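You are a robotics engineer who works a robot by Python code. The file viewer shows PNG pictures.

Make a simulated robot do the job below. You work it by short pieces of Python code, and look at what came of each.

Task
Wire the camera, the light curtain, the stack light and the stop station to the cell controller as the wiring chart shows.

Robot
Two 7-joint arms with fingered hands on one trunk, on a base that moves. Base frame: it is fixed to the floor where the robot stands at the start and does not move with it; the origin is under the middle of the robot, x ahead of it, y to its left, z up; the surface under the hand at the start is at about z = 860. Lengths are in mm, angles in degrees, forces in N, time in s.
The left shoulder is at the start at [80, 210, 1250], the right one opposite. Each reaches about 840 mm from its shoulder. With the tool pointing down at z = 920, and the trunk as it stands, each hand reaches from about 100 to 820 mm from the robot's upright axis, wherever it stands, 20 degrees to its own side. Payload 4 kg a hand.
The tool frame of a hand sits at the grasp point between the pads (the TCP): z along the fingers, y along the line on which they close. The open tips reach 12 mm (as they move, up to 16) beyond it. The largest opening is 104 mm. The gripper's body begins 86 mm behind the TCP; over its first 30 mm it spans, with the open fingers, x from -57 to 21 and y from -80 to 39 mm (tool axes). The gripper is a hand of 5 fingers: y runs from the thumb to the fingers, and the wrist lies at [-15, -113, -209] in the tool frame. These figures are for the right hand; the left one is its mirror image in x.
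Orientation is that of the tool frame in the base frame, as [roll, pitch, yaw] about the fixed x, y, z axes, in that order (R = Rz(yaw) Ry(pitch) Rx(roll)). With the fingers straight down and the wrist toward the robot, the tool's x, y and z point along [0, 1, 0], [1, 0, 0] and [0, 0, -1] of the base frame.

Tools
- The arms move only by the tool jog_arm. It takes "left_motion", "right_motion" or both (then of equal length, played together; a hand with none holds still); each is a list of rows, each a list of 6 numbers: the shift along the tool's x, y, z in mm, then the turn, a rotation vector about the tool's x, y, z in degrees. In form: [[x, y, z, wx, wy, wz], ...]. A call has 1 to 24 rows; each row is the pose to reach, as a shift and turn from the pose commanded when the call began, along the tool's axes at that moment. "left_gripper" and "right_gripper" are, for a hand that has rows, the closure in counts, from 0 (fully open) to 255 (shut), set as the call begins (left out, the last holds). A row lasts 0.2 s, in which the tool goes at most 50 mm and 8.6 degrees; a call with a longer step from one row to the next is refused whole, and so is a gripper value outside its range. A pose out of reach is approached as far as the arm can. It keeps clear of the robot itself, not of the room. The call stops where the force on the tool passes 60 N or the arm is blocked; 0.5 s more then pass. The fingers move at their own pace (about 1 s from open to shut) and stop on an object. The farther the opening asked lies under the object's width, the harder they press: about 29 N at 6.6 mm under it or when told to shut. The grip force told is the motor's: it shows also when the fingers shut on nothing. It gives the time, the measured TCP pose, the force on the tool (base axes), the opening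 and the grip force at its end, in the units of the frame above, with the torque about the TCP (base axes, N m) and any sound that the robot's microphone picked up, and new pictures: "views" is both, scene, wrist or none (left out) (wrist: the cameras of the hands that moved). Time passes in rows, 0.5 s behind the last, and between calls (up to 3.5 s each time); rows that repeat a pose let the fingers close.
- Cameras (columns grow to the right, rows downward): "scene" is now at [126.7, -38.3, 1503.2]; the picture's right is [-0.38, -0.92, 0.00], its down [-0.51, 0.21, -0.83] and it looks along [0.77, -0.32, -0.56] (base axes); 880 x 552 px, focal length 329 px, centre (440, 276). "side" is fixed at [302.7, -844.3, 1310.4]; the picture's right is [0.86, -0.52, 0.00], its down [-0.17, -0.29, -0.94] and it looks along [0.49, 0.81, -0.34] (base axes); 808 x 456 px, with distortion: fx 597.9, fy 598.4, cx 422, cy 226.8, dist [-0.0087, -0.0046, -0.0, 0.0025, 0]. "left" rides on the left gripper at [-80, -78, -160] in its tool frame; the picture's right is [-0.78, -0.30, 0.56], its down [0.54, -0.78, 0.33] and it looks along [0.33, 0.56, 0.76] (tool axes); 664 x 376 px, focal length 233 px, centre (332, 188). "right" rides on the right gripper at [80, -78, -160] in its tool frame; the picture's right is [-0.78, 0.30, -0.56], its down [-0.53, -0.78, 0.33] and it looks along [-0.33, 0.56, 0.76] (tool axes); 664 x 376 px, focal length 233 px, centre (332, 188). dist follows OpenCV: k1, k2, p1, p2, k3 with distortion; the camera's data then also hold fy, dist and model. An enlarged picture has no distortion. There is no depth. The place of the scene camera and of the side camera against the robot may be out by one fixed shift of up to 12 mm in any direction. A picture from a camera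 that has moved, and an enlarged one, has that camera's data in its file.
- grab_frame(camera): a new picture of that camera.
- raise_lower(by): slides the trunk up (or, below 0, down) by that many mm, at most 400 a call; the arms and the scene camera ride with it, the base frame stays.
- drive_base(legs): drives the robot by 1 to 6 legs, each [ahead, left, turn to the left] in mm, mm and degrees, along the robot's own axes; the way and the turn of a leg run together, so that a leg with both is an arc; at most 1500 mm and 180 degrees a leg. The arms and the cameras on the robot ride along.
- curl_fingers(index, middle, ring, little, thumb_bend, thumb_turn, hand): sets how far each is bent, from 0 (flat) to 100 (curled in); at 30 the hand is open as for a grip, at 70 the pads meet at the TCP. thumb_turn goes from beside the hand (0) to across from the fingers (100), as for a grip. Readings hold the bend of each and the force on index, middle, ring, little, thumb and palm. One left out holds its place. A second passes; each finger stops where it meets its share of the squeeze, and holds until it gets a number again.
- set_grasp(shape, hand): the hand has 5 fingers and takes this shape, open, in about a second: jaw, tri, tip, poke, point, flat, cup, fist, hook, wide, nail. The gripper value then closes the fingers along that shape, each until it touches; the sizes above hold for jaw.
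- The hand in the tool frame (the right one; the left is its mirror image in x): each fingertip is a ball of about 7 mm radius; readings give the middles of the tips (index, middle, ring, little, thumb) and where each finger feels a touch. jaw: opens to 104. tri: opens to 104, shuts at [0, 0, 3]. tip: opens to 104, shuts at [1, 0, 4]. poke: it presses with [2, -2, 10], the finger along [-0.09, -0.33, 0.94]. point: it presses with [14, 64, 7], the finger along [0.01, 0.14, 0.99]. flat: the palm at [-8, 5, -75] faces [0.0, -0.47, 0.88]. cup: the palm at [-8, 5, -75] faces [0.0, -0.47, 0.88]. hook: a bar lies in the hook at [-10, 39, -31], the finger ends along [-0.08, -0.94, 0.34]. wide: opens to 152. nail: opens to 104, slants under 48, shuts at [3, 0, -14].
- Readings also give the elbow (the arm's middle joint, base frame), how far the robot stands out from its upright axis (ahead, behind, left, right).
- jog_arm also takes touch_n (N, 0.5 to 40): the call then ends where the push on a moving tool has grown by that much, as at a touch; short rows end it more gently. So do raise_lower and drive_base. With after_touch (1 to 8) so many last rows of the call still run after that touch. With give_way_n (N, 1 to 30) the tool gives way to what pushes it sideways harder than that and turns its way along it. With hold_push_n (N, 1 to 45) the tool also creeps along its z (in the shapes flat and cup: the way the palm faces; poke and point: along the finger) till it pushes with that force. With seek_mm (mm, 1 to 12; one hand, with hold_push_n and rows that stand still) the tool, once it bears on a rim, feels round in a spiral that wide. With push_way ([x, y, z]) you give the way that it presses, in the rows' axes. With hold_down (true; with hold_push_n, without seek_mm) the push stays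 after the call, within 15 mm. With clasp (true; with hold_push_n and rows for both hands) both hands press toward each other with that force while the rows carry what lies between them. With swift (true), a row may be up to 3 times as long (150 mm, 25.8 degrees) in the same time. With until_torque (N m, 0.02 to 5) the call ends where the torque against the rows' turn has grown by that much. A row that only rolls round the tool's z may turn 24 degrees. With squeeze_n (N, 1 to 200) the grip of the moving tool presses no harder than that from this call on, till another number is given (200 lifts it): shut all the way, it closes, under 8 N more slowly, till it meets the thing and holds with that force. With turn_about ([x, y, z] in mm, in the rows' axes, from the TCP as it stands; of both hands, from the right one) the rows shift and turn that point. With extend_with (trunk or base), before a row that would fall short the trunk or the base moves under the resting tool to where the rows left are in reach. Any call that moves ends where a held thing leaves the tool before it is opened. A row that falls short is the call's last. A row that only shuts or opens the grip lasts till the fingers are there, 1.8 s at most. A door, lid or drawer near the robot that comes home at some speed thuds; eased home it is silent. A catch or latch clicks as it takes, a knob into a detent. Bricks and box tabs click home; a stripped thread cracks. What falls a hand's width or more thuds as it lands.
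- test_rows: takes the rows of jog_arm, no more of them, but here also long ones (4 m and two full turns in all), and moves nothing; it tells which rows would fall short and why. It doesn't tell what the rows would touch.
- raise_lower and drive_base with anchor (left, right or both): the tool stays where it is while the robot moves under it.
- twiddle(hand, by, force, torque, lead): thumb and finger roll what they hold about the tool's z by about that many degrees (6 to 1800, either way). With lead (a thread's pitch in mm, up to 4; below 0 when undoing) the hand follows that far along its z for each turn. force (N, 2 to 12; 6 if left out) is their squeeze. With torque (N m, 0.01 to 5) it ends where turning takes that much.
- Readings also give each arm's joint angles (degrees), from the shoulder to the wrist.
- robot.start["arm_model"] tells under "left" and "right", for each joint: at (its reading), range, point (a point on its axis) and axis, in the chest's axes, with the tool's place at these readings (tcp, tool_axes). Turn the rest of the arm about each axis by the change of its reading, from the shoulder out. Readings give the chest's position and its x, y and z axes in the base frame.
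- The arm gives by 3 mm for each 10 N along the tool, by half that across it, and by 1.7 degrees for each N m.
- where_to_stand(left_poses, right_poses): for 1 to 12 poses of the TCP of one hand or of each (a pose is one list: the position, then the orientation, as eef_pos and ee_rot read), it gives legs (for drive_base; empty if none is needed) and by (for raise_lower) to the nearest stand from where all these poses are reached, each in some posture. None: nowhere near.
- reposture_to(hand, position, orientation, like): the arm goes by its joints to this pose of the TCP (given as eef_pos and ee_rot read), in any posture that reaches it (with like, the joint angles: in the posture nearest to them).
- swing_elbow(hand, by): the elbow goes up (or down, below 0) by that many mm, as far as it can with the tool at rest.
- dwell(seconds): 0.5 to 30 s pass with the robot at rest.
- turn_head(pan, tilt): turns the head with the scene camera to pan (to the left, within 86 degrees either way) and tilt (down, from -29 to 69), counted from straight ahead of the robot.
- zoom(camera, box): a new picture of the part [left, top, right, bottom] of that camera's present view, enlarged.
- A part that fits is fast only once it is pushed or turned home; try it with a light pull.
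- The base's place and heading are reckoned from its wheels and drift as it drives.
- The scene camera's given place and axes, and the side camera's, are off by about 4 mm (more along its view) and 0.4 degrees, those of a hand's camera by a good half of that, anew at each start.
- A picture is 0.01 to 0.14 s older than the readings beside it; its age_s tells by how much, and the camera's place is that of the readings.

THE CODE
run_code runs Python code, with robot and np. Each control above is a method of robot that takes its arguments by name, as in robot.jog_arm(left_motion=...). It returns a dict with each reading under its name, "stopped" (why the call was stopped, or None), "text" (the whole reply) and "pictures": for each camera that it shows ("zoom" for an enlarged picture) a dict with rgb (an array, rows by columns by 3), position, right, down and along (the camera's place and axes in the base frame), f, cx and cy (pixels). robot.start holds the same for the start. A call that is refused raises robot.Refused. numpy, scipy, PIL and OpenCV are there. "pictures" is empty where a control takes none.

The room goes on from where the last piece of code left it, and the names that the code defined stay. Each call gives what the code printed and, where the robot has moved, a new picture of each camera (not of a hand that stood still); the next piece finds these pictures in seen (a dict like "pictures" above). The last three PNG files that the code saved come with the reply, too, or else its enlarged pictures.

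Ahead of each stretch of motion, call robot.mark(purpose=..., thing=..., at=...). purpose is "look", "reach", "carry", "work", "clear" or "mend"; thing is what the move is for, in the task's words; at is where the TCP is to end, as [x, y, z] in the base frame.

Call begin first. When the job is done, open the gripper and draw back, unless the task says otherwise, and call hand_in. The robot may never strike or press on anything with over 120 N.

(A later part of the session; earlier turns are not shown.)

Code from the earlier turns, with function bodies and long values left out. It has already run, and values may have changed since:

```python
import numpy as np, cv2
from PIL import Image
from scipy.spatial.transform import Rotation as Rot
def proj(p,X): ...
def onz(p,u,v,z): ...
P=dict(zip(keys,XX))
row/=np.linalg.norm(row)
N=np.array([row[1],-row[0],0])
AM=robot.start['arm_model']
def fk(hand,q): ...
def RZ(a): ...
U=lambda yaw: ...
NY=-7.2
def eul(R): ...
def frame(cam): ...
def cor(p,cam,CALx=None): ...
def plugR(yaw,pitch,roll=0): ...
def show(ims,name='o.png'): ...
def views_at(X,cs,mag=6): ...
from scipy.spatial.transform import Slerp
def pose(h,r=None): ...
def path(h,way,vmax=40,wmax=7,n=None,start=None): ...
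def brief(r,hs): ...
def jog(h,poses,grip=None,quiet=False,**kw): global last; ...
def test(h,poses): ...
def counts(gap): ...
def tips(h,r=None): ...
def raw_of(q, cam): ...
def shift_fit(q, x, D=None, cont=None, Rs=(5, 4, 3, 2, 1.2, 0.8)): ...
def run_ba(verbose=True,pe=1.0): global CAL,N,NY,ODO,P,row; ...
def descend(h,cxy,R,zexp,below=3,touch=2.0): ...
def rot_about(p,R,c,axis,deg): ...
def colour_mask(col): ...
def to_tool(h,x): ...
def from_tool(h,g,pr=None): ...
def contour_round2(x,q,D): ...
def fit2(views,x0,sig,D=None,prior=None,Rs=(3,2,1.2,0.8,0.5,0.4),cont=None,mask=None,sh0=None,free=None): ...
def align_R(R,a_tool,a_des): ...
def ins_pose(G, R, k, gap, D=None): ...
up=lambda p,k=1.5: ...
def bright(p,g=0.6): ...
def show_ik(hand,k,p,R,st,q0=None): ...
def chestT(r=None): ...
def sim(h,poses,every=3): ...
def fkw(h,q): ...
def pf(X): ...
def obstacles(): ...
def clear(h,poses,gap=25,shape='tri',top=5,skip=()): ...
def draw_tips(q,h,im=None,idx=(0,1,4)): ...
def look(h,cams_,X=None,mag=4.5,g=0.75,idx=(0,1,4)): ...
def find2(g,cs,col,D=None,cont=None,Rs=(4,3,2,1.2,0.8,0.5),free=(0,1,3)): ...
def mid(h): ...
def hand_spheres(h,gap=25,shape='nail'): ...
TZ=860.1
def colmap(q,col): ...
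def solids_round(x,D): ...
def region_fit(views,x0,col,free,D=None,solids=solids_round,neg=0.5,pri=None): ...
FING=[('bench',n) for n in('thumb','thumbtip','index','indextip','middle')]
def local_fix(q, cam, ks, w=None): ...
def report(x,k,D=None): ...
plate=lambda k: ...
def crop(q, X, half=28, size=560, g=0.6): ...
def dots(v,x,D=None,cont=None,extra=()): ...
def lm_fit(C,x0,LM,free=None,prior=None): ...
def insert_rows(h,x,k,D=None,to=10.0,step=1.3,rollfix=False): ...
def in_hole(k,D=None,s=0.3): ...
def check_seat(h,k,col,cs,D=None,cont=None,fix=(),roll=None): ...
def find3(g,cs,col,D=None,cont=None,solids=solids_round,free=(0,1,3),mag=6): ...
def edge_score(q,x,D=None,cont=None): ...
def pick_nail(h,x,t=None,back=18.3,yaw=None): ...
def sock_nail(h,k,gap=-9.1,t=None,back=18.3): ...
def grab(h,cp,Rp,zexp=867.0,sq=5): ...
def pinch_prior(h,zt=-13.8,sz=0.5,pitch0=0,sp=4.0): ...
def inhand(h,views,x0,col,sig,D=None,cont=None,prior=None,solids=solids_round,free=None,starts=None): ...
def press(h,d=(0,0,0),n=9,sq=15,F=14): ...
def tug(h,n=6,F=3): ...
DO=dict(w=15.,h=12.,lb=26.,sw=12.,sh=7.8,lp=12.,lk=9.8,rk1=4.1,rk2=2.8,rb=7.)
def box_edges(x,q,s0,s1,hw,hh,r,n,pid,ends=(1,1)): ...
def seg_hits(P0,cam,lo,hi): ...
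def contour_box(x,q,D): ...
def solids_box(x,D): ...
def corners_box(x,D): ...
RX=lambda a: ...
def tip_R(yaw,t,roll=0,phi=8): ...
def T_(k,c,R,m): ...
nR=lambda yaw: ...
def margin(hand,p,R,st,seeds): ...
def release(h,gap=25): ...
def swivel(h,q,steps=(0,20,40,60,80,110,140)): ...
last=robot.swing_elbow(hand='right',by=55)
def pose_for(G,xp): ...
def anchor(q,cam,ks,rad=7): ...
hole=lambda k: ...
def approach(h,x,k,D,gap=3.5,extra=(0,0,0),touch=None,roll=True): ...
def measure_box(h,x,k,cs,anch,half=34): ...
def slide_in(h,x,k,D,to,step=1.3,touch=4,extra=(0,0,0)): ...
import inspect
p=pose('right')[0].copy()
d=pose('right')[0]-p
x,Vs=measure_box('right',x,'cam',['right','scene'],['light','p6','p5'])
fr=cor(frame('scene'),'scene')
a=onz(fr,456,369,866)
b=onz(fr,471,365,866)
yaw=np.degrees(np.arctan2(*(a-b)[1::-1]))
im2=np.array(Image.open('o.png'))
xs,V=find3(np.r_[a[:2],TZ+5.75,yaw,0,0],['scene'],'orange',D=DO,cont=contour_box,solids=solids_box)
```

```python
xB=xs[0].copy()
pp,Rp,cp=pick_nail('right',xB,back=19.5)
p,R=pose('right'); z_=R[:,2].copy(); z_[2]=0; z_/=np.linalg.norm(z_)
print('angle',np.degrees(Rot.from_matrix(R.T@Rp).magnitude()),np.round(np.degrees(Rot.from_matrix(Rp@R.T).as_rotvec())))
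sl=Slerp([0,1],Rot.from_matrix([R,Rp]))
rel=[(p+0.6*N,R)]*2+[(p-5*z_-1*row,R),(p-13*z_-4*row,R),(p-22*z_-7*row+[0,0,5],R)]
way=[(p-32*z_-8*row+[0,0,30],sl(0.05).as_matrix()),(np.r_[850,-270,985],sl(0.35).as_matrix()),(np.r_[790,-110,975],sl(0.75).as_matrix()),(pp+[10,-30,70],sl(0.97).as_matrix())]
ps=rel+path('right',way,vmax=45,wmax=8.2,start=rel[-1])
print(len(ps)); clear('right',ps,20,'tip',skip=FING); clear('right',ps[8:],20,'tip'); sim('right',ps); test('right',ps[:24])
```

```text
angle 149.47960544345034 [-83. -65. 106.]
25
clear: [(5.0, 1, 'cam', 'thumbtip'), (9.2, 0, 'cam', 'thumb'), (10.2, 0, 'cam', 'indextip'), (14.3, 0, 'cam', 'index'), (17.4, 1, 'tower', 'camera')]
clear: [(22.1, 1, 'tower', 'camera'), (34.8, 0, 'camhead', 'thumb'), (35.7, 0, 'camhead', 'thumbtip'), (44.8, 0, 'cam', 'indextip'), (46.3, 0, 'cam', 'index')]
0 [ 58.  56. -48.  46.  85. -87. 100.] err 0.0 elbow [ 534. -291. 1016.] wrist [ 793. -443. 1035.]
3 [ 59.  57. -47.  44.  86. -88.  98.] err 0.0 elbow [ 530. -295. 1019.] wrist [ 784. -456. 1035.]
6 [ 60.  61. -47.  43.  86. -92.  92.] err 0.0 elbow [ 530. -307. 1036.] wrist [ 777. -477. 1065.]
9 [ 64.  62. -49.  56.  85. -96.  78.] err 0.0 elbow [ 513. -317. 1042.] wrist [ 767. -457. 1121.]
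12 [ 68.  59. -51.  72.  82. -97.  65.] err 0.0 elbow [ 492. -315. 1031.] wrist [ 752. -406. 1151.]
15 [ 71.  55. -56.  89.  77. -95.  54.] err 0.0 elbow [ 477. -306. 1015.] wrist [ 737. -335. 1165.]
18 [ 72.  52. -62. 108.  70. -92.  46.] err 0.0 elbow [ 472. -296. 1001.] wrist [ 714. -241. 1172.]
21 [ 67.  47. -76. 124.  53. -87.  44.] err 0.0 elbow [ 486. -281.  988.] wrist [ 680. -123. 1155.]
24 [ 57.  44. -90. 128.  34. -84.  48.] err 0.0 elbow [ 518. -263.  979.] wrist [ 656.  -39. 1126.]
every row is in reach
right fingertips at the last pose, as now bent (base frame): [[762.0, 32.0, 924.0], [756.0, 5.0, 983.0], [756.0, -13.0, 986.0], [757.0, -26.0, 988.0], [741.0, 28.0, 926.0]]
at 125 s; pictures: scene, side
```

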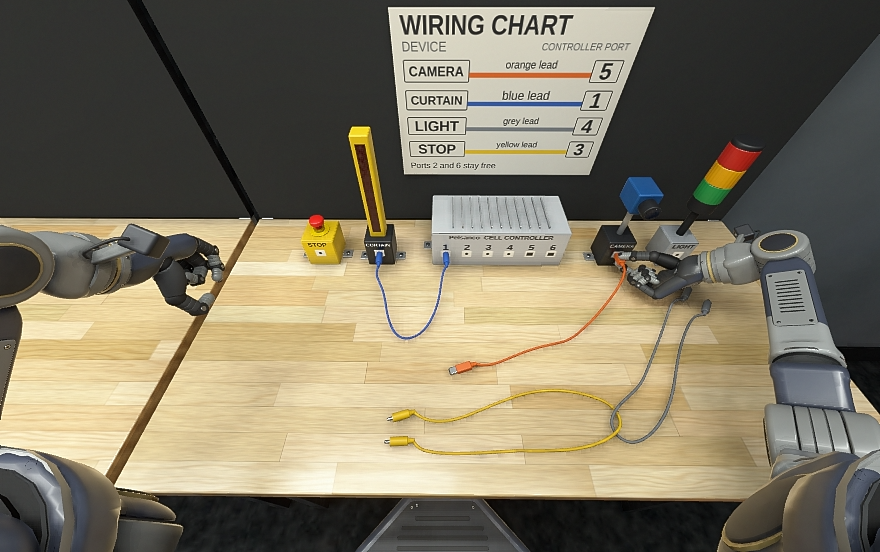

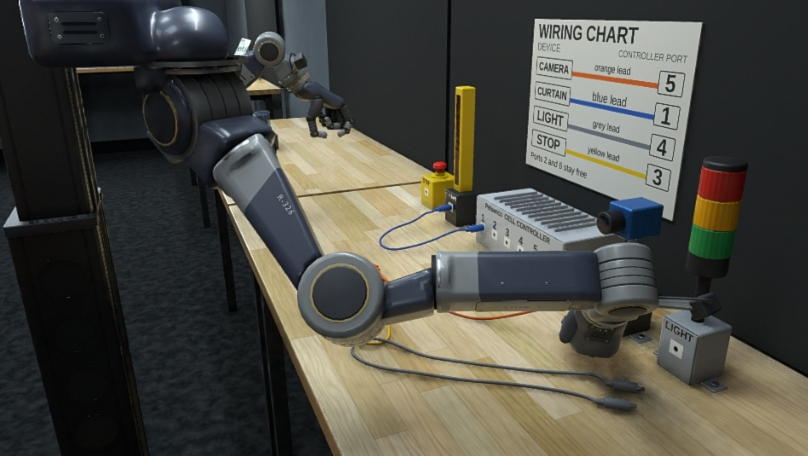

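```python
robot.mark(purpose='clear',thing='orange plug in the camera socket',at=[float(v) for v in ps[8][0]])
jog('right',ps[:9],grip=counts(20))
```

```text
right t 128.2 stop None pos [884.1, -319.6, 960.2] rot [-100.7, -10.3, -24.6] F [-0.3, 0.3, 0.5] T [-0.01, -0.02, 0.03] gap 19.7 grip 0.0
   q [62.7, 61.8, -46.4, 50.7, 84.0, -96.5, 82.3] elbow [521.4, -310.6, 1037.8] tips [-0.1, 16.7, 3.3] [0.0, -17.8, 3.2] ff [0.0, 0.1, 0.0, 0.0, 0.0, 0.0] chest [390.9, 150.1, 1192.7]
   > right joints allow a turn about the tool's z of: [40.0, -130.0]
at 128 s; pictures: scene, right, side
```

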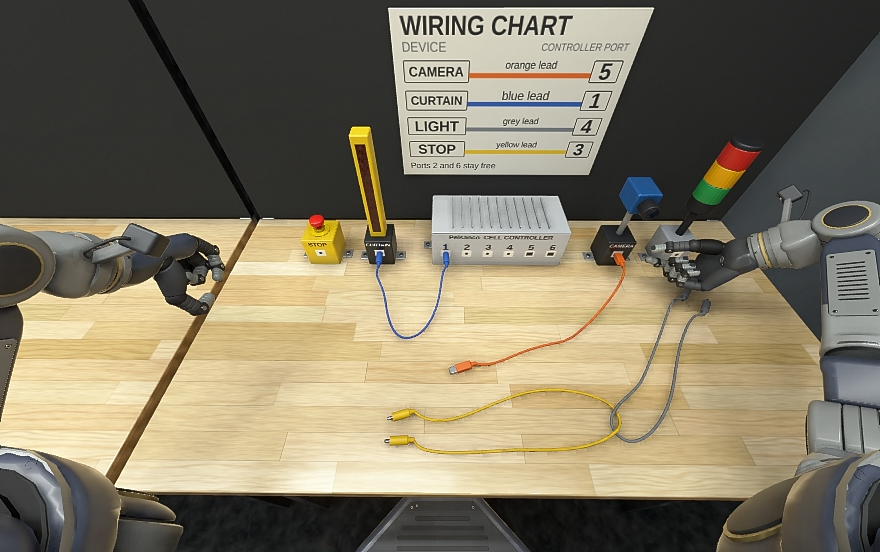

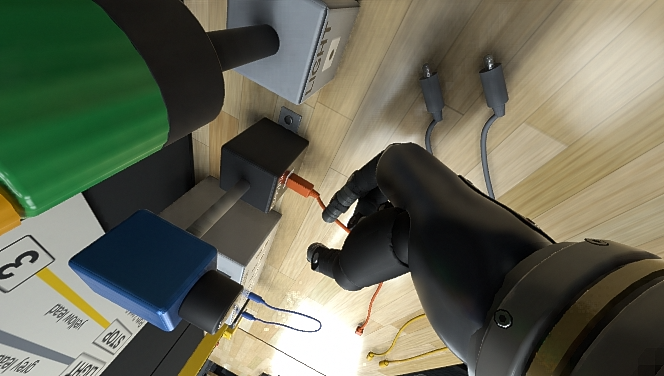

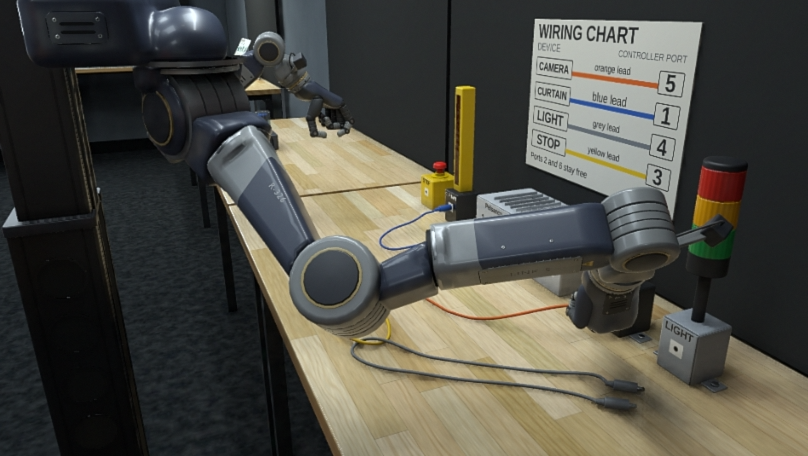

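```python
clear('right',[pose('right')],104,'tip')
p,R=pose('right'); sl=Slerp([0,1],Rot.from_matrix([R,Rp]))
way=[(np.r_[850,-270,985],sl(0.22).as_matrix()),(np.r_[790,-110,975],sl(0.7).as_matrix()),(pp+[4,-12,55],sl(0.98).as_matrix()),(pp+[0,0,22],Rp)]
ps=path('right',way,vmax=45,wmax=8.2); print(len(ps)); clear('right',ps,25,'nail')
pe,Re=sock_nail('right','p5',gap=9+3.8,back=19.5)
sl2=Slerp([0,1],Rot.from_matrix([Rp,Re]))
way2=[(pp+[0,0,12],Rp),(np.r_[790,30,pe[2]+5],sl2(0.35).as_matrix()),(pe-45*N+15*row,sl2(0.9).as_matrix()),(pe,Re)]
ps2=path('right',way2,vmax=30,wmax=7,start=(pp,Rp))
sim('right',ps+[(pp,Rp)]+ps2); clear('right',ps2,14,'nail',skip=FING)
```

```text
clear: [(29.1, 0, 'tower', 'camera'), (32.3, 0, 'camhead', 'thumbtip'), (33.4, 0, 'bench', 'index'), (34.1, 0, 'camhead', 'thumb'), (35.3, 0, 'bench', 'indextip')]
19
clear: [(21.4, 18, 'bench', 'indextip'), (21.4, 18, 'bench', 'thumbtip'), (22.8, 18, 'bench', 'thumb'), (24.0, 1, 'tower', 'camera'), (25.5, 18, 'bench', 'index')]
0 [ 63.  62. -47.  51.  84. -97.  81.] err 0.0 elbow [ 520. -314. 1040.] wrist [ 769. -468. 1108.]
3 [ 66.  60. -49.  66.  82. -98.  72.] err 0.0 elbow [ 502. -314. 1033.] wrist [ 757. -429. 1143.]
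6 [ 69.  56. -52.  82.  79. -97.  60.] err 0.0 elbow [ 486. -307. 1017.] wrist [ 744. -367. 1159.]
9 [ 71.  53. -57.  98.  73. -95.  50.] err 0.0 elbow [ 476. -298. 1003.] wrist [ 727. -289. 1170.]
12 [ 69.  50. -65. 116.  64. -91.  45.] err 0.0 elbow [ 479. -288.  992.] wrist [ 699. -190. 1171.]
15 [ 58.  44. -85. 128.  38. -86.  50.] err 0.0 elbow [ 513. -263.  976.] wrist [ 661.  -53. 1133.]
18 [  57.   40. -103.  125.   20.  -77.   50.] err 0.0 elbow [ 511. -252.  966.] wrist [ 643.   -6. 1078.]
21 [  58.   38. -105.  125.   17.  -78.   52.] err 0.0 elbow [ 506. -247.  961.] wrist [ 640.   -2. 1071.]
24 [ 46.  32. -93. 124.   5. -94.  66.] err 0.0 elbow [ 524. -209.  941.] wrist [ 645.   22. 1090.]
27 [  34.   32.  -81.  118.   -1. -104.   79.] err 0.0 elbow [ 549. -186.  939.] wrist [ 673.   39. 1094.]
30 [  26.   34.  -72.  110.   -5. -113.   91.] err 0.0 elbow [ 570. -173.  943.] wrist [ 712.   45. 1092.]
33 [  19.   38.  -61.   99.   -6. -115.  102.] err 13.5 elbow [ 594. -162.  951.] wrist [ 771.   38. 1090.]
36 [   9.   45.  -45.   79.   -9. -115.  110.] err 17.3 elbow [ 632. -136.  970.] wrist [ 859.   21. 1090.]
38 [   5.   48.  -40.   70.  -11. -115.  112.] err 10.4 elbow [ 647. -123.  980.] wrist [ 891.   15. 1089.]
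clear: [(30.7, 18, 'ctrl', 'thumb'), (31.0, 18, 'ctrl', 'index'), (38.4, 17, 'ctrl', 'palm'), (55.5, 16, 'ctrl', 'indextip'), (97.3, 18, 'wall', 'camera')]
at 128 s; pictures: none, as the robot has not moved
```

```python
print(AM['right']['range'])
print('here'); swivel('right',last['right_joint angles'])
print('pick'); swivel('right',[58,38,-105,125,17,-78,52],steps=(0,30,60,90,120,160,200))
print('p5'); swivel('right',[5,48,-40,70,-11,-118,112],steps=(0,30,60,90,120,160,200))
```

```text
[[-107.0, 107.0], [-66.0, 124.0], [-147.0, 147.0], [2.0, 147.0], [-164.0, 164.0], [-115.0, 115.0], [-172.0, 172.0]]
here
0 [ 63.  62. -46.  51.  84. -97.  82.] [ 519. -314. 1039.]
20 [ 66.  66. -58.  51.  94. -92.  82.] [ 506. -329. 1059.]
40 [ 68.  69. -67.  51. 103. -88.  82.] [ 497. -340. 1079.]
60 [ 69.  73. -76.  51. 111. -84.  81.] [ 492. -349. 1099.]
80 [ 70.  76. -83.  51. 118. -81.  79.] [ 490. -355. 1119.]
110 [ 70.  81. -94.  51. 130. -77.  76.] [ 490. -361. 1149.]
140 [  69.   86. -105.   51.  142.  -73.   73.] [ 496. -363. 1179.]
pick
0 [  58.   38. -105.  125.   17.  -78.   52.] [ 505. -246.  960.]
30 [  54.   46. -107.  125.   20.  -75.   60.] [ 532. -270.  990.]
60 [  51.   53. -109.  125.   21.  -73.   68.] [ 555. -286. 1020.]
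90 [  49.   60. -111.  125.   23.  -70.   75.] [ 577. -295. 1050.]
120 [  46.   66. -113.  125.   24.  -67.   81.] [ 596. -299. 1080.]
160 [  42.   74. -116.  125.   25.  -64.   90.] [ 620. -298. 1120.]
200 [  38.   82. -120.  125.   25.  -60.   99.] [ 642. -289. 1160.]
p5
0 [   5.   48.  -40.   70.  -11. -118.  112.] [ 648. -124.  982.]
30 [  13.   55.  -57.   70.    7. -118.  122.] [ 662. -162. 1012.]
60 [  16.   61.  -69.   70.   20. -117.  130.] [ 673. -186. 1042.]
90 [  18.   67.  -79.   70.   31. -114.  136.] [ 683. -200. 1072.]
120 [  19.   72.  -87.   70.   41. -111.  141.] [ 691. -209. 1102.]
160 [  18.   79.  -97.   70.   53. -106.  146.] [ 701. -211. 1142.]
200 [  17.   86. -107.   70.   64.  -99.  150.] [ 709. -205. 1182.]
at 128 s; pictures: none, as the robot has not moved
```

```python
def q_at(h,p,R,ez,q0,c=None,hd=None):
    c=np.array(last['chest position']) if c is None else np.array(c,float); hd=last['robot x, y, heading'][2] if hd is None else hd
    Rb=RZ(hd); q=np.array(q0,float); pc=Rb.T@(p-c); Rd=Rb.T@R
    for it in range(120):
        p_,R_,pt,axs=fk(h,q)
        e=np.r_[(pc-p_)/300,Rot.from_matrix(Rd@R_.T).as_rotvec(),(ez-c[2]-pt[3,2])/300]
        J=np.vstack([np.cross(axs,p_-pt).T/300,axs.T,np.r_[np.cross(axs[:3],pt[3]-pt[:3])[:,2],0,0,0,0]/300])
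        d=J.T@np.linalg.solve(J@J.T+1e-4*np.eye(7),e); q+=np.degrees(d*min(1,0.15/(np.abs(d).max()+1e-9)))
    return q,round(float(np.linalg.norm(e)*300),1),Rb@pt[3]+c
for t in (10,20,30):
    for k in ('p5','p4','light'):
        pe,Re=sock_nail('right',k,t=t)
        print(t,k,[ (ez,np.round(q_at('right',pe,Re,ez,[18,67,-79,70,31,-110,136])[0][[3,5,6]]).tolist()) for ez in (1000,1060,1120,1180)])
for t in (10,20,30):
    pp_,Rp_,cp_=pick_nail('right',xB,t=t,back=19.5)
    print(t,'pick',[ (ez,np.round(q_at('right',pp_,Rp_,ez,[49,60,-111,125,23,-70,75])[0][[3,5,6]]).tolist()) for ez in (1000,1060,1120,1180)])
    clear('right',[(pp_,Rp_)],25,'nail',skip=FING,top=3)
```

```text
10 p5 [(1000, [63.0, -114.0, 115.0]), (1060, [63.0, -112.0, 130.0]), (1120, [63.0, -105.0, 140.0]), (1180, [63.0, -97.0, 146.0])]
10 p4 [(1000, [58.0, -115.0, 116.0]), (1060, [58.0, -113.0, 132.0]), (1120, [58.0, -107.0, 142.0]), (1180, [58.0, -98.0, 148.0])]
10 light [(1000, [59.0, -89.0, 82.0]), (1060, [59.0, -87.0, 97.0]), (1120, [59.0, -81.0, 106.0]), (1180, [59.0, -74.0, 114.0])]
20 p5 [(1000, [72.0, -111.0, 127.0]), (1060, [72.0, -108.0, 140.0]), (1120, [72.0, -102.0, 150.0]), (1180, [72.0, -94.0, 157.0])]
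20 p4 [(1000, [67.0, -112.0, 129.0]), (1060, [67.0, -110.0, 143.0]), (1120, [67.0, -104.0, 153.0]), (1180, [67.0, -95.0, 159.0])]
20 light [(1000, [67.0, -83.0, 94.0]), (1060, [67.0, -80.0, 107.0]), (1120, [67.0, -74.0, 117.0]), (1180, [67.0, -67.0, 125.0])]
30 p5 [(1000, [78.0, -107.0, 138.0]), (1060, [78.0, -105.0, 151.0]), (1120, [78.0, -99.0, 161.0]), (1180, [78.0, -92.0, 169.0])]
30 p4 [(1000, [73.0, -109.0, 140.0]), (1060, [73.0, -107.0, 153.0]), (1120, [73.0, -101.0, 163.0]), (1180, [73.0, -93.0, 171.0])]
30 light [(1000, [74.0, -75.0, 105.0]), (1060, [74.0, -72.0, 118.0]), (1120, [74.0, -67.0, 129.0]), (1180, [74.0, -60.0, 139.0])]
10 pick [(1000, [123.0, -69.0, 60.0]), (1060, [123.0, -64.0, 75.0]), (1120, [123.0, -59.0, 89.0]), (1180, [123.0, -54.0, 104.0])]
clear: [(189.8, 0, 'ctrl', 'palm'), (189.9, 0, 'ctrl', 'little'), (192.3, 0, 'ctrl', 'index')]
20 pick [(1000, [122.0, -57.0, 55.0]), (1060, [122.0, -50.0, 72.0]), (1120, [122.0, -44.0, 89.0]), (1180, [122.0, -40.0, 108.0])]
clear: [(6.1, 0, 'bench', 'ring'), (186.7, 0, 'ctrl', 'palm'), (187.0, 0, 'ctrl', 'little')]
30 pick [(1000, [119.0, -46.0, 48.0]), (1060, [119.0, -37.0, 66.0]), (1120, [119.0, -30.0, 88.0]), (1180, [119.0, -26.0, 118.0])]
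clear: [(-0.1, 0, 'bench', 'ring'), (1.9, 0, 'bench', 'little'), (184.2, 0, 'ctrl', 'palm')]
at 128 s; pictures: none, as the robot has not moved
```

```python
def sim0(h,poses,q0,every=4,start=None):
    global last
    keep=last; last=dict(keep); last[h+'_joint angles']=list(q0)
    if start is not None:
        last[h+'_eef_pos']=list(start[0]); last[h+'_ee_rot']=list(eul(start[1]))
    try: sim(h,poses,every)
    finally: last=keep
for ez in (1140,1190):
    q0,e,el=q_at('right',*pose('right'),ez,last['right_joint angles']); print(ez,np.round(q0),e)
    sim0('right',ps+[(pp,Rp)]+ps2+[(pe+22*N,Re)],q0,5)
```

```text
1140 [ 70.  80. -91.  50. 126. -78.  77.] 0.0
0 [ 70.  80. -91.  51. 126. -78.  76.] err 0.0 elbow [ 490. -359. 1141.] wrist [ 769. -468. 1108.]
5 [ 78.  84. -90.  77. 116. -71.  60.] err 0.0 elbow [ 449. -366. 1159.] wrist [ 749. -389. 1155.]
10 [ 80.  86. -92. 104.  99. -58.  51.] err 0.0 elbow [ 439. -367. 1173.] wrist [ 719. -259. 1171.]
15 [  54.   84. -104.  128.   48.  -58.   80.] err 0.0 elbow [ 570. -338. 1165.] wrist [ 661.  -53. 1133.]
20 [  44.   72. -118.  124.   23.  -61.   86.] err 0.0 elbow [ 612. -301. 1111.] wrist [ 643.   -6. 1061.]
25 [  36.   67. -105.  123.   25.  -89.  104.] err 0.0 elbow [ 633. -272. 1083.] wrist [ 654.   28. 1093.]
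30 [  30.   63.  -95.  110.   26. -107.  121.] err 0.0 elbow [ 643. -245. 1058.] wrist [ 712.   45. 1092.]
35 [  24.   63.  -83.   87.   29. -115.  133.] err 1.8 elbow [ 659. -222. 1055.] wrist [ 823.   28. 1089.]
39 [ 59.  66. -83.  68.  21. -70. 118.] err 0.1 elbow [ 534. -325. 1068.] wrist [ 833. -301. 1060.]
1190 [  68.   88. -109.   50.  146.  -72.   71.] 0.0
0 [  68.   89. -109.   51.  146.  -72.   70.] err 0.0 elbow [ 500. -362. 1192.] wrist [ 769. -468. 1108.]
5 [  76.   96. -106.   77.  135.  -61.   52.] err 0.0 elbow [ 458. -365. 1228.] wrist [ 749. -389. 1155.]
10 [  78.  103. -105.  104.  117.  -42.   44.] err 0.0 elbow [ 451. -359. 1265.] wrist [ 719. -259. 1171.]
15 [  48.  102. -114.  128.   47.  -43.   97.] err 0.0 elbow [ 595. -316. 1264.] wrist [ 661.  -53. 1133.]
20 [  35.   86. -124.  124.   23.  -54.  103.] err 0.0 elbow [ 653. -281. 1182.] wrist [ 643.   -6. 1061.]
25 [  31.   83. -113.  123.   33.  -81.  119.] err 0.0 elbow [ 668. -263. 1166.] wrist [ 654.   28. 1093.]
30 [  27.   79. -106.  110.   41.  -98.  135.] err 0.0 elbow [ 676. -249. 1141.] wrist [ 713.   45. 1092.]
35 [  24.   77.  -98.   87.   48. -107.  145.] err 0.0 elbow [ 682. -235. 1127.] wrist [ 823.   28. 1089.]
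39 [  59.   78. -101.   68.   35.  -64.  130.] err 0.1 elbow [ 545. -344. 1134.] wrist [ 833. -301. 1060.]
at 128 s; pictures: none, as the robot has not moved
```

```python
robot.mark(purpose='reach',thing='free orange plug',at=[float(v) for v in pp])
last=robot.swing_elbow(hand='right',by=150); brief(last,['right'])
last=robot.set_grasp(shape='nail',hand='right')
p,R=pose('right'); sl=Slerp([0,1],Rot.from_matrix([R,Rp]))
way=[(np.r_[850,-270,985],sl(0.22).as_matrix()),(np.r_[790,-110,975],sl(0.7).as_matrix()),(pp+[4,-12,55],sl(0.98).as_matrix()),(pp+[0,0,22],Rp)]
ps=path('right',way,vmax=45,wmax=8.2)
jog('right',ps,grip=counts(25))
xs,V=find3(xB,['scene','right','side'],'orange',D=DO,cont=contour_box,solids=solids_box)
print(np.round(mid('right'),1),cp)
```

```text
right t 130.2 stop None pos [884.4, -320.1, 960.2] rot [-100.5, -10.2, -24.7] F [-0.8, -0.3, -0.4] T [-0.02, 0.01, -0.01] gap 19.7 grip 0.0
   q [68.3, 89.0, -110.8, 50.6, 148.5, -71.5, 70.0] elbow [500.5, -362.4, 1196.0] tips [-0.1, 16.7, 3.3] [0.0, -17.8, 3.2] ff [0.1, 0.0, 0.1, 0.0, 0.1, 0.1] chest [390.9, 149.8, 1192.7]
right t 135.9 stop None pos [745.1, 66.1, 873.8] rot [179.8, -9.8, 101.7] F [-0.1, -0.2, -0.7] T [0.0, 0.01, 0.0] gap 25.0 grip 0.1
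   q [39.6, 82.2, -119.2, 126.0, 25.5, -58.3, 94.9] elbow [634.1, -294.6, 1161.1] tips [1.7, 19.4, -13.9] [2.1, -19.3, -15.0] ff [0.0, 0.0, 0.0, 0.0, 0.0, 0.0] chest [392.1, 151.7, 1193.3]
   > right joints allow a turn about the tool's z of: [100.0, -240.0]
scene [741.4  86.5 865.8  97.6   0.    0. ] 2.0
right [738.9  86.3 865.8 101.8   0.    0. ] 4.9
side [739.   89.1 865.8 112.5   0.    0. ] 3.0
[745.2  65.5 888.4] [743.82850139  67.5024606  866.8       ]
at 136 s; pictures: scene, right, side, o.png
```

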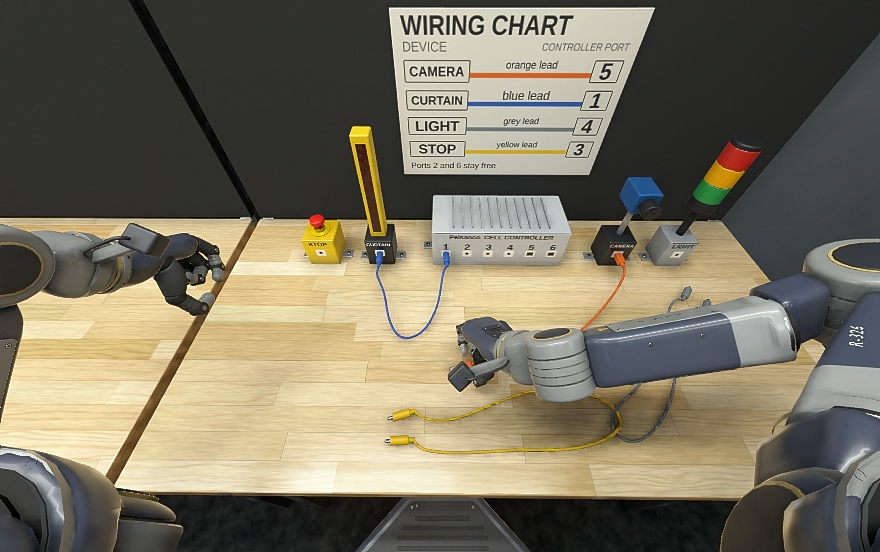

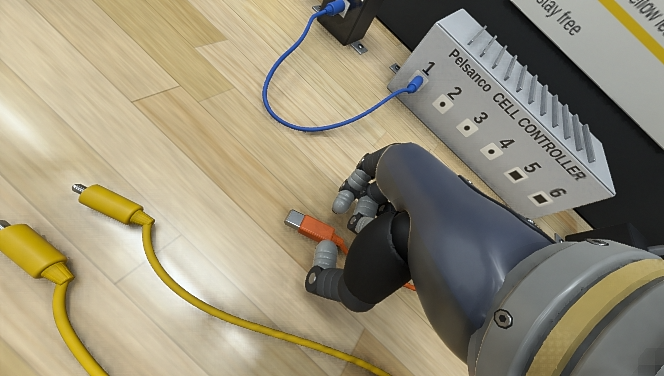

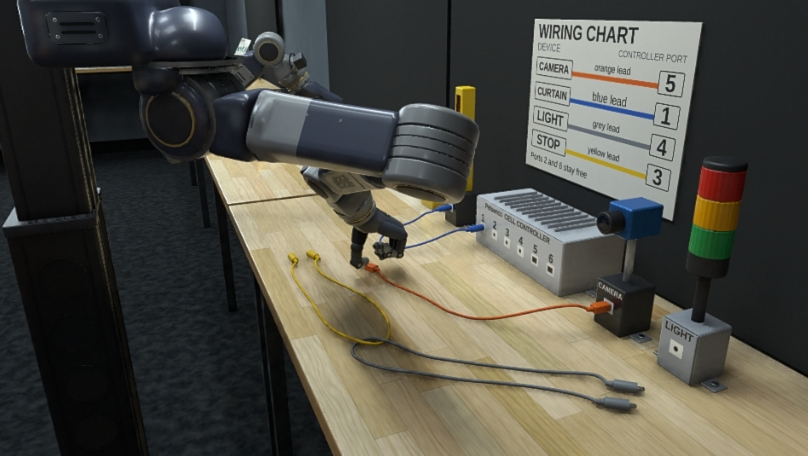

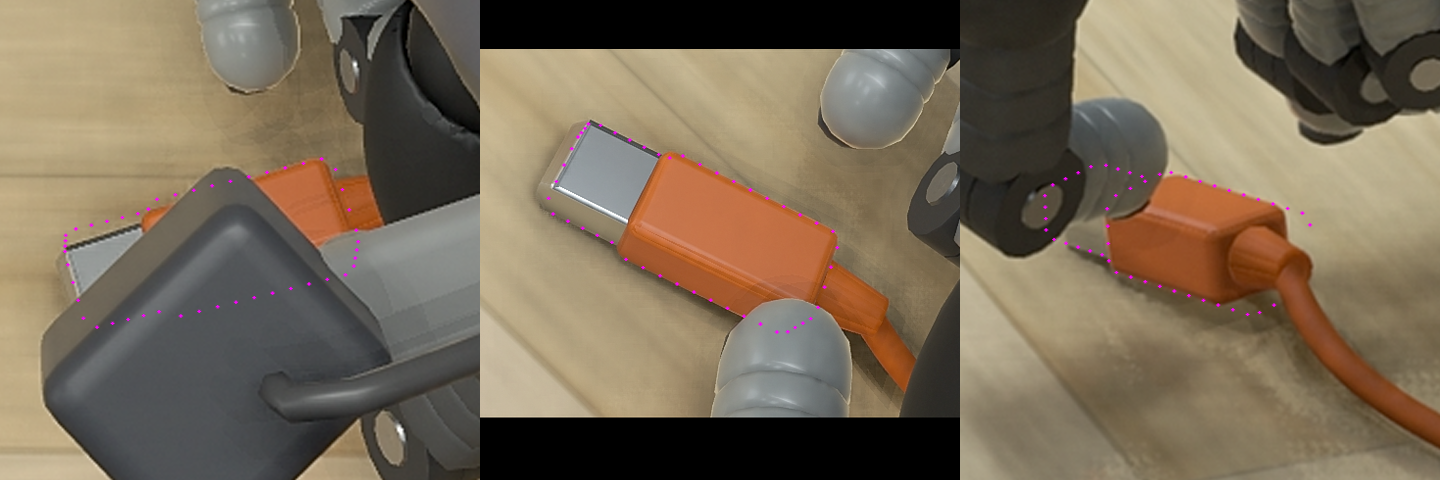

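```python
xB=xs[1].copy(); pp,Rp,cp=pick_nail('right',xB,back=19.8)
robot.mark(purpose='reach',thing='free orange plug',at=[float(v) for v in pp])
grab('right',cp,Rp,sq=6)
def pitch_look(h,x,col,D=None,cont=None,cs=None,sig=None,half=34):
    cs=cs or [h]; V=views_at(x[:3]-12*U(x[3]),cs)
    x2,Vs=inhand(h,V,x,col,sig or [0.02]+[1.5]*(len(cs)-1),D=D,cont=cont,prior=pinch_prior(h,sz=1.0))
    show([dots(crop(v,x2[:3]-10*U(x2[3]),half=half,size=600,g=0.8),x2,D=D,cont=cont) for v in Vs])
    print('tips in plug frame',[np.round(plugR(*x2[3:]).T@(t_-x2[:3]),1).tolist() for t_ in tips(h)[[0,4]]]); return x2
x=pitch_look('right',xB,'orange',DO,contour_box,['right','side'])
```

```text
right t 138.5 stop stopped in row 10 (right hand): the force on the tool changed by as much as was asked; the commanded pose now lies on the row's line, as far along as the tool got pos [742.0, 67.4, 853.9] rot [-179.7, -9.9, 101.5] F [-0.6, -1.3, 1.2] T [-0.01, 0.06, 0.02] gap 24.5 grip 0.0
   q [39.7, 78.6, -122.1, 123.9, 21.7, -57.6, 95.1] elbow [636.0, -290.8, 1144.5] tips [2.1, 20.0, -14.2] [2.1, -19.3, -15.0] ff [0.4, 0.1, 0.1, 0.0, 1.7, 0.0] chest [392.1, 151.7, 1193.3]
   > right_touch: [-, -, -, -, [-1.4, -21.8, -6.4]]
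   > right joints allow a turn about the tool's z of: [100.0, -260.0]
   > stopped in row 10 (right hand): the force on the tool changed by as much as was asked; the commanded pose now lies on the row's line, as far along as the tool got
tips [[761.7  71.1 868.1]
 [723.3  63.1 869.1]]
right t 140.1 stop None pos [741.0, 68.1, 852.9] rot [-179.8, -10.0, 101.6] F [0.2, -0.2, 1.4] T [0.02, 0.02, 0.02] gap 9.7 grip 6.9
   q [39.7, 78.4, -122.1, 123.9, 21.6, -57.7, 95.1] elbow [635.8, -294.7, 1145.4] tips [4.5, 10.7, -13.7] [3.0, -13.5, -15.6] ff [7.3, 0.0, 0.0, 0.0, 5.8, 0.0] chest [392.1, 151.9, 1193.3]
   > left_mean force: [-0.19, 0.1, 0.1]
   > right_mean force: [0.25, -0.32, 2.13]
   > right_touch: [[2.9, 6.8, -12.7], -, -, -, [2.9, -8.0, -16.2]]
   > right joints allow a turn about the tool's z of: [100.0, -260.0]
fit [735.9  86.  865.3 102.9  -7.8   3.9] score 8.53 shift [[-0.0, -0.0], [0.42, 1.23]] sd [0.18 0.08 0.31 0.26 0.34 0.94]
tips in plug frame [[-16.9, -11.8, 0.4], [-18.4, 12.5, 0.2]]
at 140 s; pictures: scene, right, side, o.png
```

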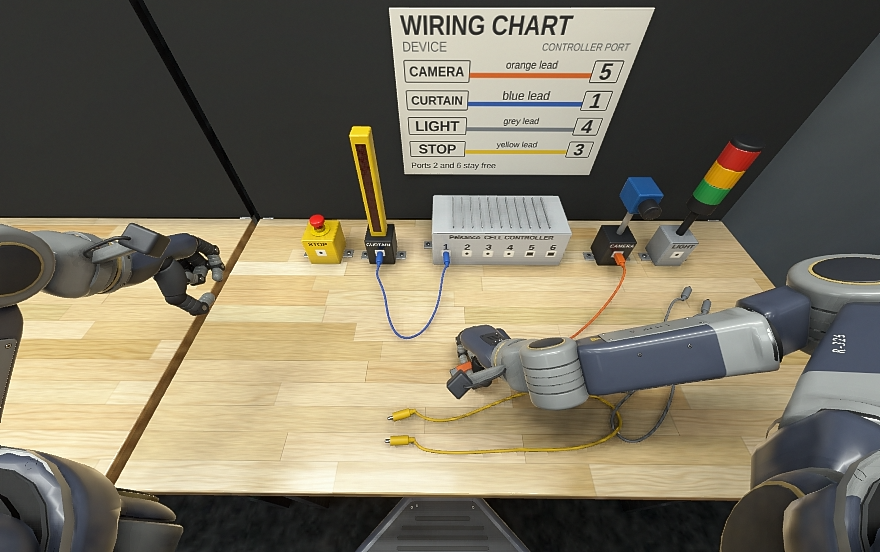

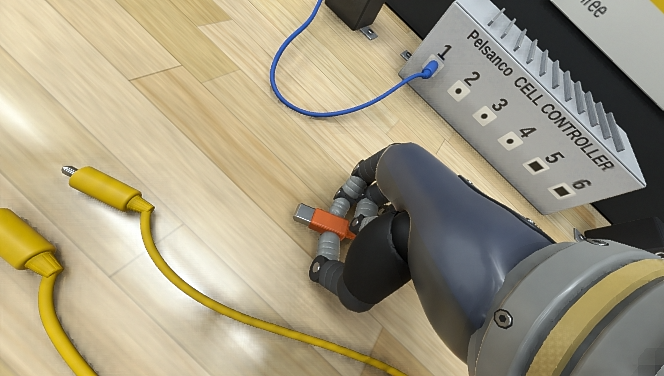

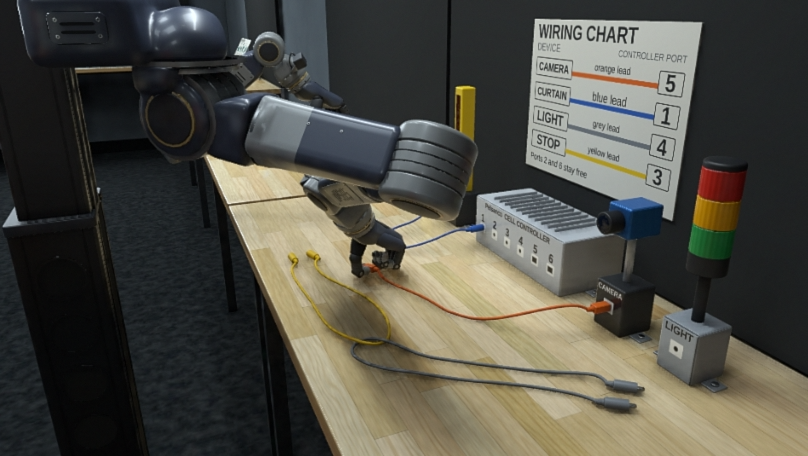

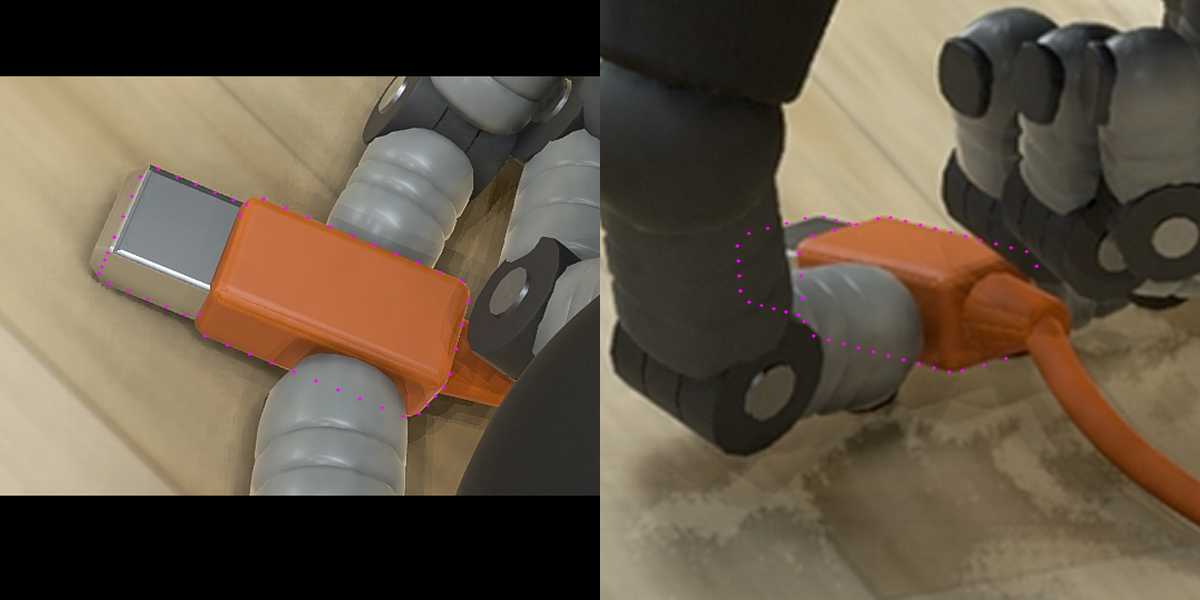

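```python
def carry_plan(h,x,k,D,gap,via,zlift=12,vmax=30,wmax=6.5):
    G=to_tool(h,x); p,R=pose(h)
    Re=(plugR(NY,0,round(x[5]/180)*180)@G[1].T) if len(x)>5 else RZ(NY-x[3])@align_R(R,G[1][:,0],U(x[3]))
    pe=ins_pose(G,Re,k,gap,D); sl=Slerp([0,1],Rot.from_matrix([R,Re]))
    ps=[(p+[0,0,3],R),(p+[0,0,zlift-2],R)]
    way=[(np.r_[v[:2],pe[2]+v[2]],sl(v[3]).as_matrix()) for v in via]+[(pe-32*N+[0,0,1],sl(0.97).as_matrix()),(pe,Re)]
    return ps+path(h,way,vmax=vmax,wmax=wmax,start=ps[-1]),G
ps,G=carry_plan('right',x,'p5',DO,9,[(765,45,-4,0.15),(840,-50,4,0.62)])
print(len(ps)); clear('right',ps[2:],14,'nail'); sim('right',ps,4); test('right',ps[:24])
```

```text
22
clear: [(12.0, 0, 'bench', 'indextip'), (12.0, 0, 'bench', 'thumbtip'), (13.5, 0, 'bench', 'thumb'), (16.1, 0, 'bench', 'index'), (21.8, 0, 'bench', 'middle')]
0 [  40.   79. -122.  124.   23.  -57.   95.] err 0.0 elbow [ 635. -292. 1147.] wrist [ 641.   -5. 1060.]
4 [  40.   79. -117.  126.   25.  -68.  101.] err 0.0 elbow [ 633. -293. 1145.] wrist [ 642.    0. 1080.]
8 [  39.   74. -111.  122.   24.  -85.  116.] err 0.0 elbow [ 632. -288. 1120.] wrist [ 660.   10. 1083.]
12 [  37.   70. -105.  113.   25.  -99.  128.] err 0.0 elbow [ 636. -275. 1098.] wrist [ 704.   18. 1081.]
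16 [  31.   67.  -96.   99.   28. -110.  139.] err 0.0 elbow [ 650. -250. 1078.] wrist [ 768.   27. 1076.]
20 [  20.   67.  -87.   76.   30. -112.  146.] err 0.0 elbow [ 681. -209. 1077.] wrist [ 864.   30. 1073.]
21 [  19.   68.  -86.   74.   30. -112.  145.] err 0.0 elbow [ 683. -205. 1079.] wrist [ 871.   29. 1073.]
every row is in reach
right fingertips at the last pose, as now bent (base frame): [[928.0, -116.0, 900.0], [907.0, -97.0, 933.0], [890.0, -90.0, 934.0], [878.0, -87.0, 936.0], [930.0, -92.0, 900.0]]
at 140 s; pictures: scene, side
```

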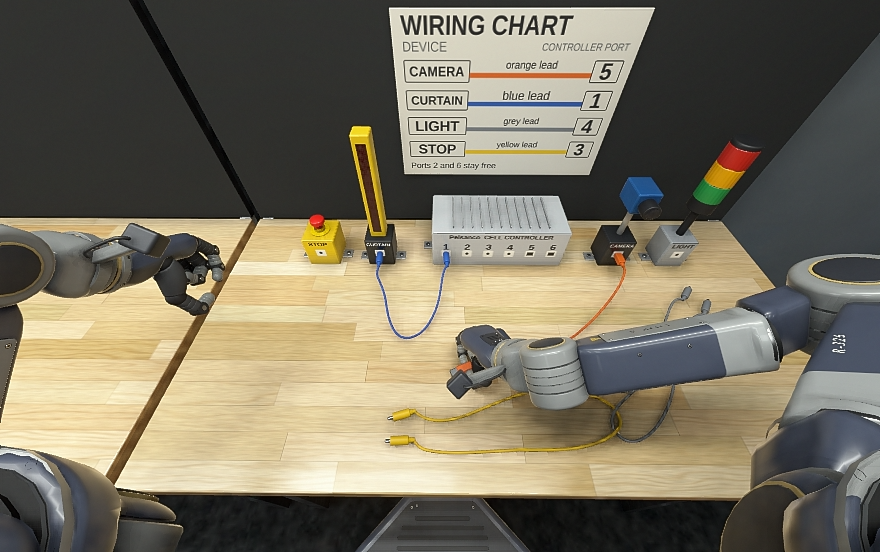

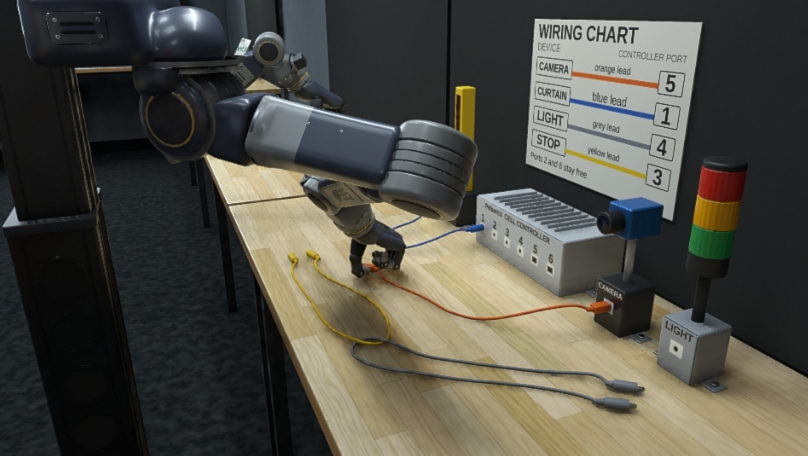

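```python
robot.mark(purpose='carry',thing='orange plug to controller port 5',at=[float(v) for v in ps[-1][0]])
jog('right',ps,grip=255,squeeze_n=8)
def meas(h,G,k,col,cs,anch,D=None,cont=None,sig=None,half=34,prior=True,n=None):
    x=from_tool(h,G); x=x[:n] if n else x
    V=views_at(x[:3]-2*N,cs); Va=[anchor(v,c,anch) for v,c in zip(V,cs)]
    x2,Vs=inhand(h,Va,x,col,sig or [0.15]*len(cs),D=D,cont=cont); report(x2,k,D)
    show([dots(crop(v,x2[:3]-2*N,half=half,size=600,g=0.8),x2,D=D,cont=cont,extra=hole(k) if col=='orange' else plate(k)) for v in Vs])
    print('tips in plug frame',[np.round(plugR(*x2[3:]).T@(t_-x2[:3]),1).tolist() for t_ in tips(h)[[0,4]]]); return x2,Vs
print(np.round(from_tool('right',G),1))
```

```text
right t 145.0 stop None pos [930.3, -106.3, 887.4] rot [176.2, -17.8, -7.4] F [0.2, -0.4, 0.5] T [0.01, 0.01, -0.01] gap 8.7 grip 4.0
   q [19.4, 67.1, -85.3, 74.9, 29.2, -112.6, 145.0] elbow [680.7, -203.4, 1073.0] tips [4.2, 10.2, -12.8] [1.6, -14.0, -14.9] ff [4.1, 0.1, 0.0, 0.0, 4.2, 0.1] chest [390.7, 151.4, 1192.4]
   > right_touch: [[3.8, 5.7, -13.4], -, -, -, [3.2, -8.1, -14.4]]
   > right joints allow a turn about the tool's z of: [30.0, -130.0]
[ 947.2 -106.4  902.1   -7.4   -0.1   -0. ]
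at 145 s; pictures: scene, right, side
```

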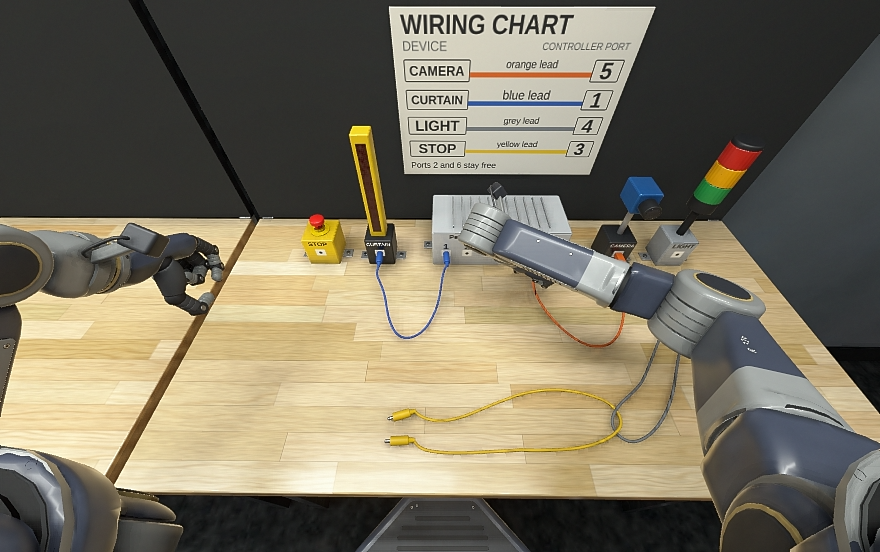

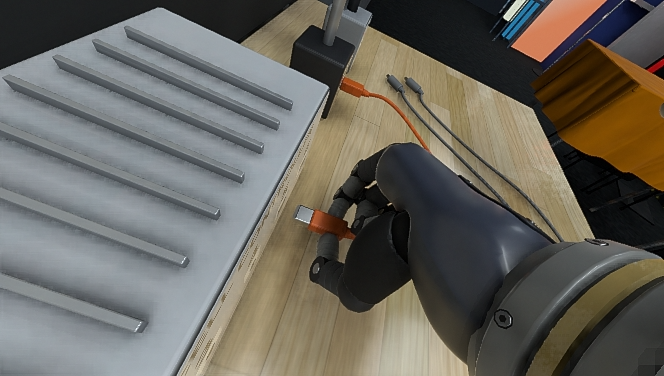

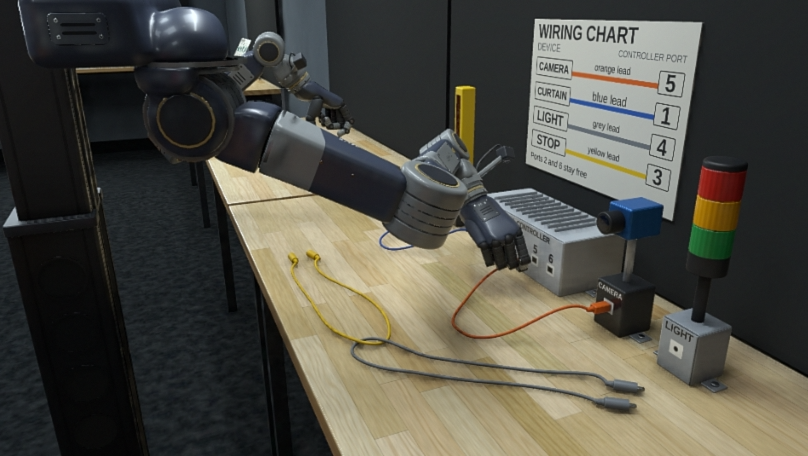

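```python
xg=from_tool('right',G)
V=views_at(xg[:3]+4*N,['right','side'])
show([dots(crop(v,xg[:3]+2*N,half=38,size=700,g=0.8),xg,D=DO,cont=contour_box,extra=np.vstack([hole('p5'),plate('p5')])) for v in V])
```

```text
at 145 s; pictures: o.png
```

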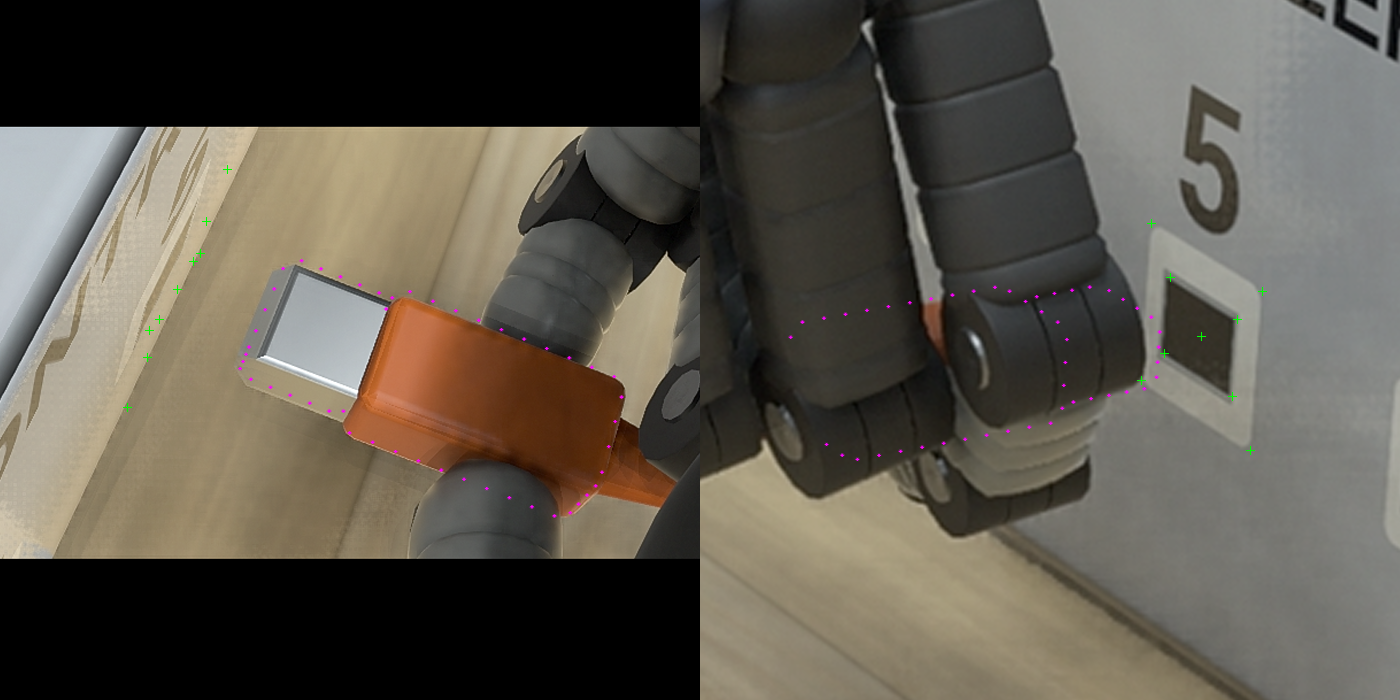

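```python
fl=frame('left'); print(proj(cor(fl,'left'),P['p5']))
Image.fromarray(fl['rgb']).save('l.png')
Vl=views_at(xg[:3]+4*N,['left'])
show([dots(crop(v,xg[:3]+2*N,half=60,size=700,g=0.8),xg,D=DO,cont=contour_box,extra=np.vstack([hole('p5'),plate('p5')])) for v in Vl])
```

```text
[757.13192526 -51.29769082]
at 145 s; pictures: l.png, o.png
```

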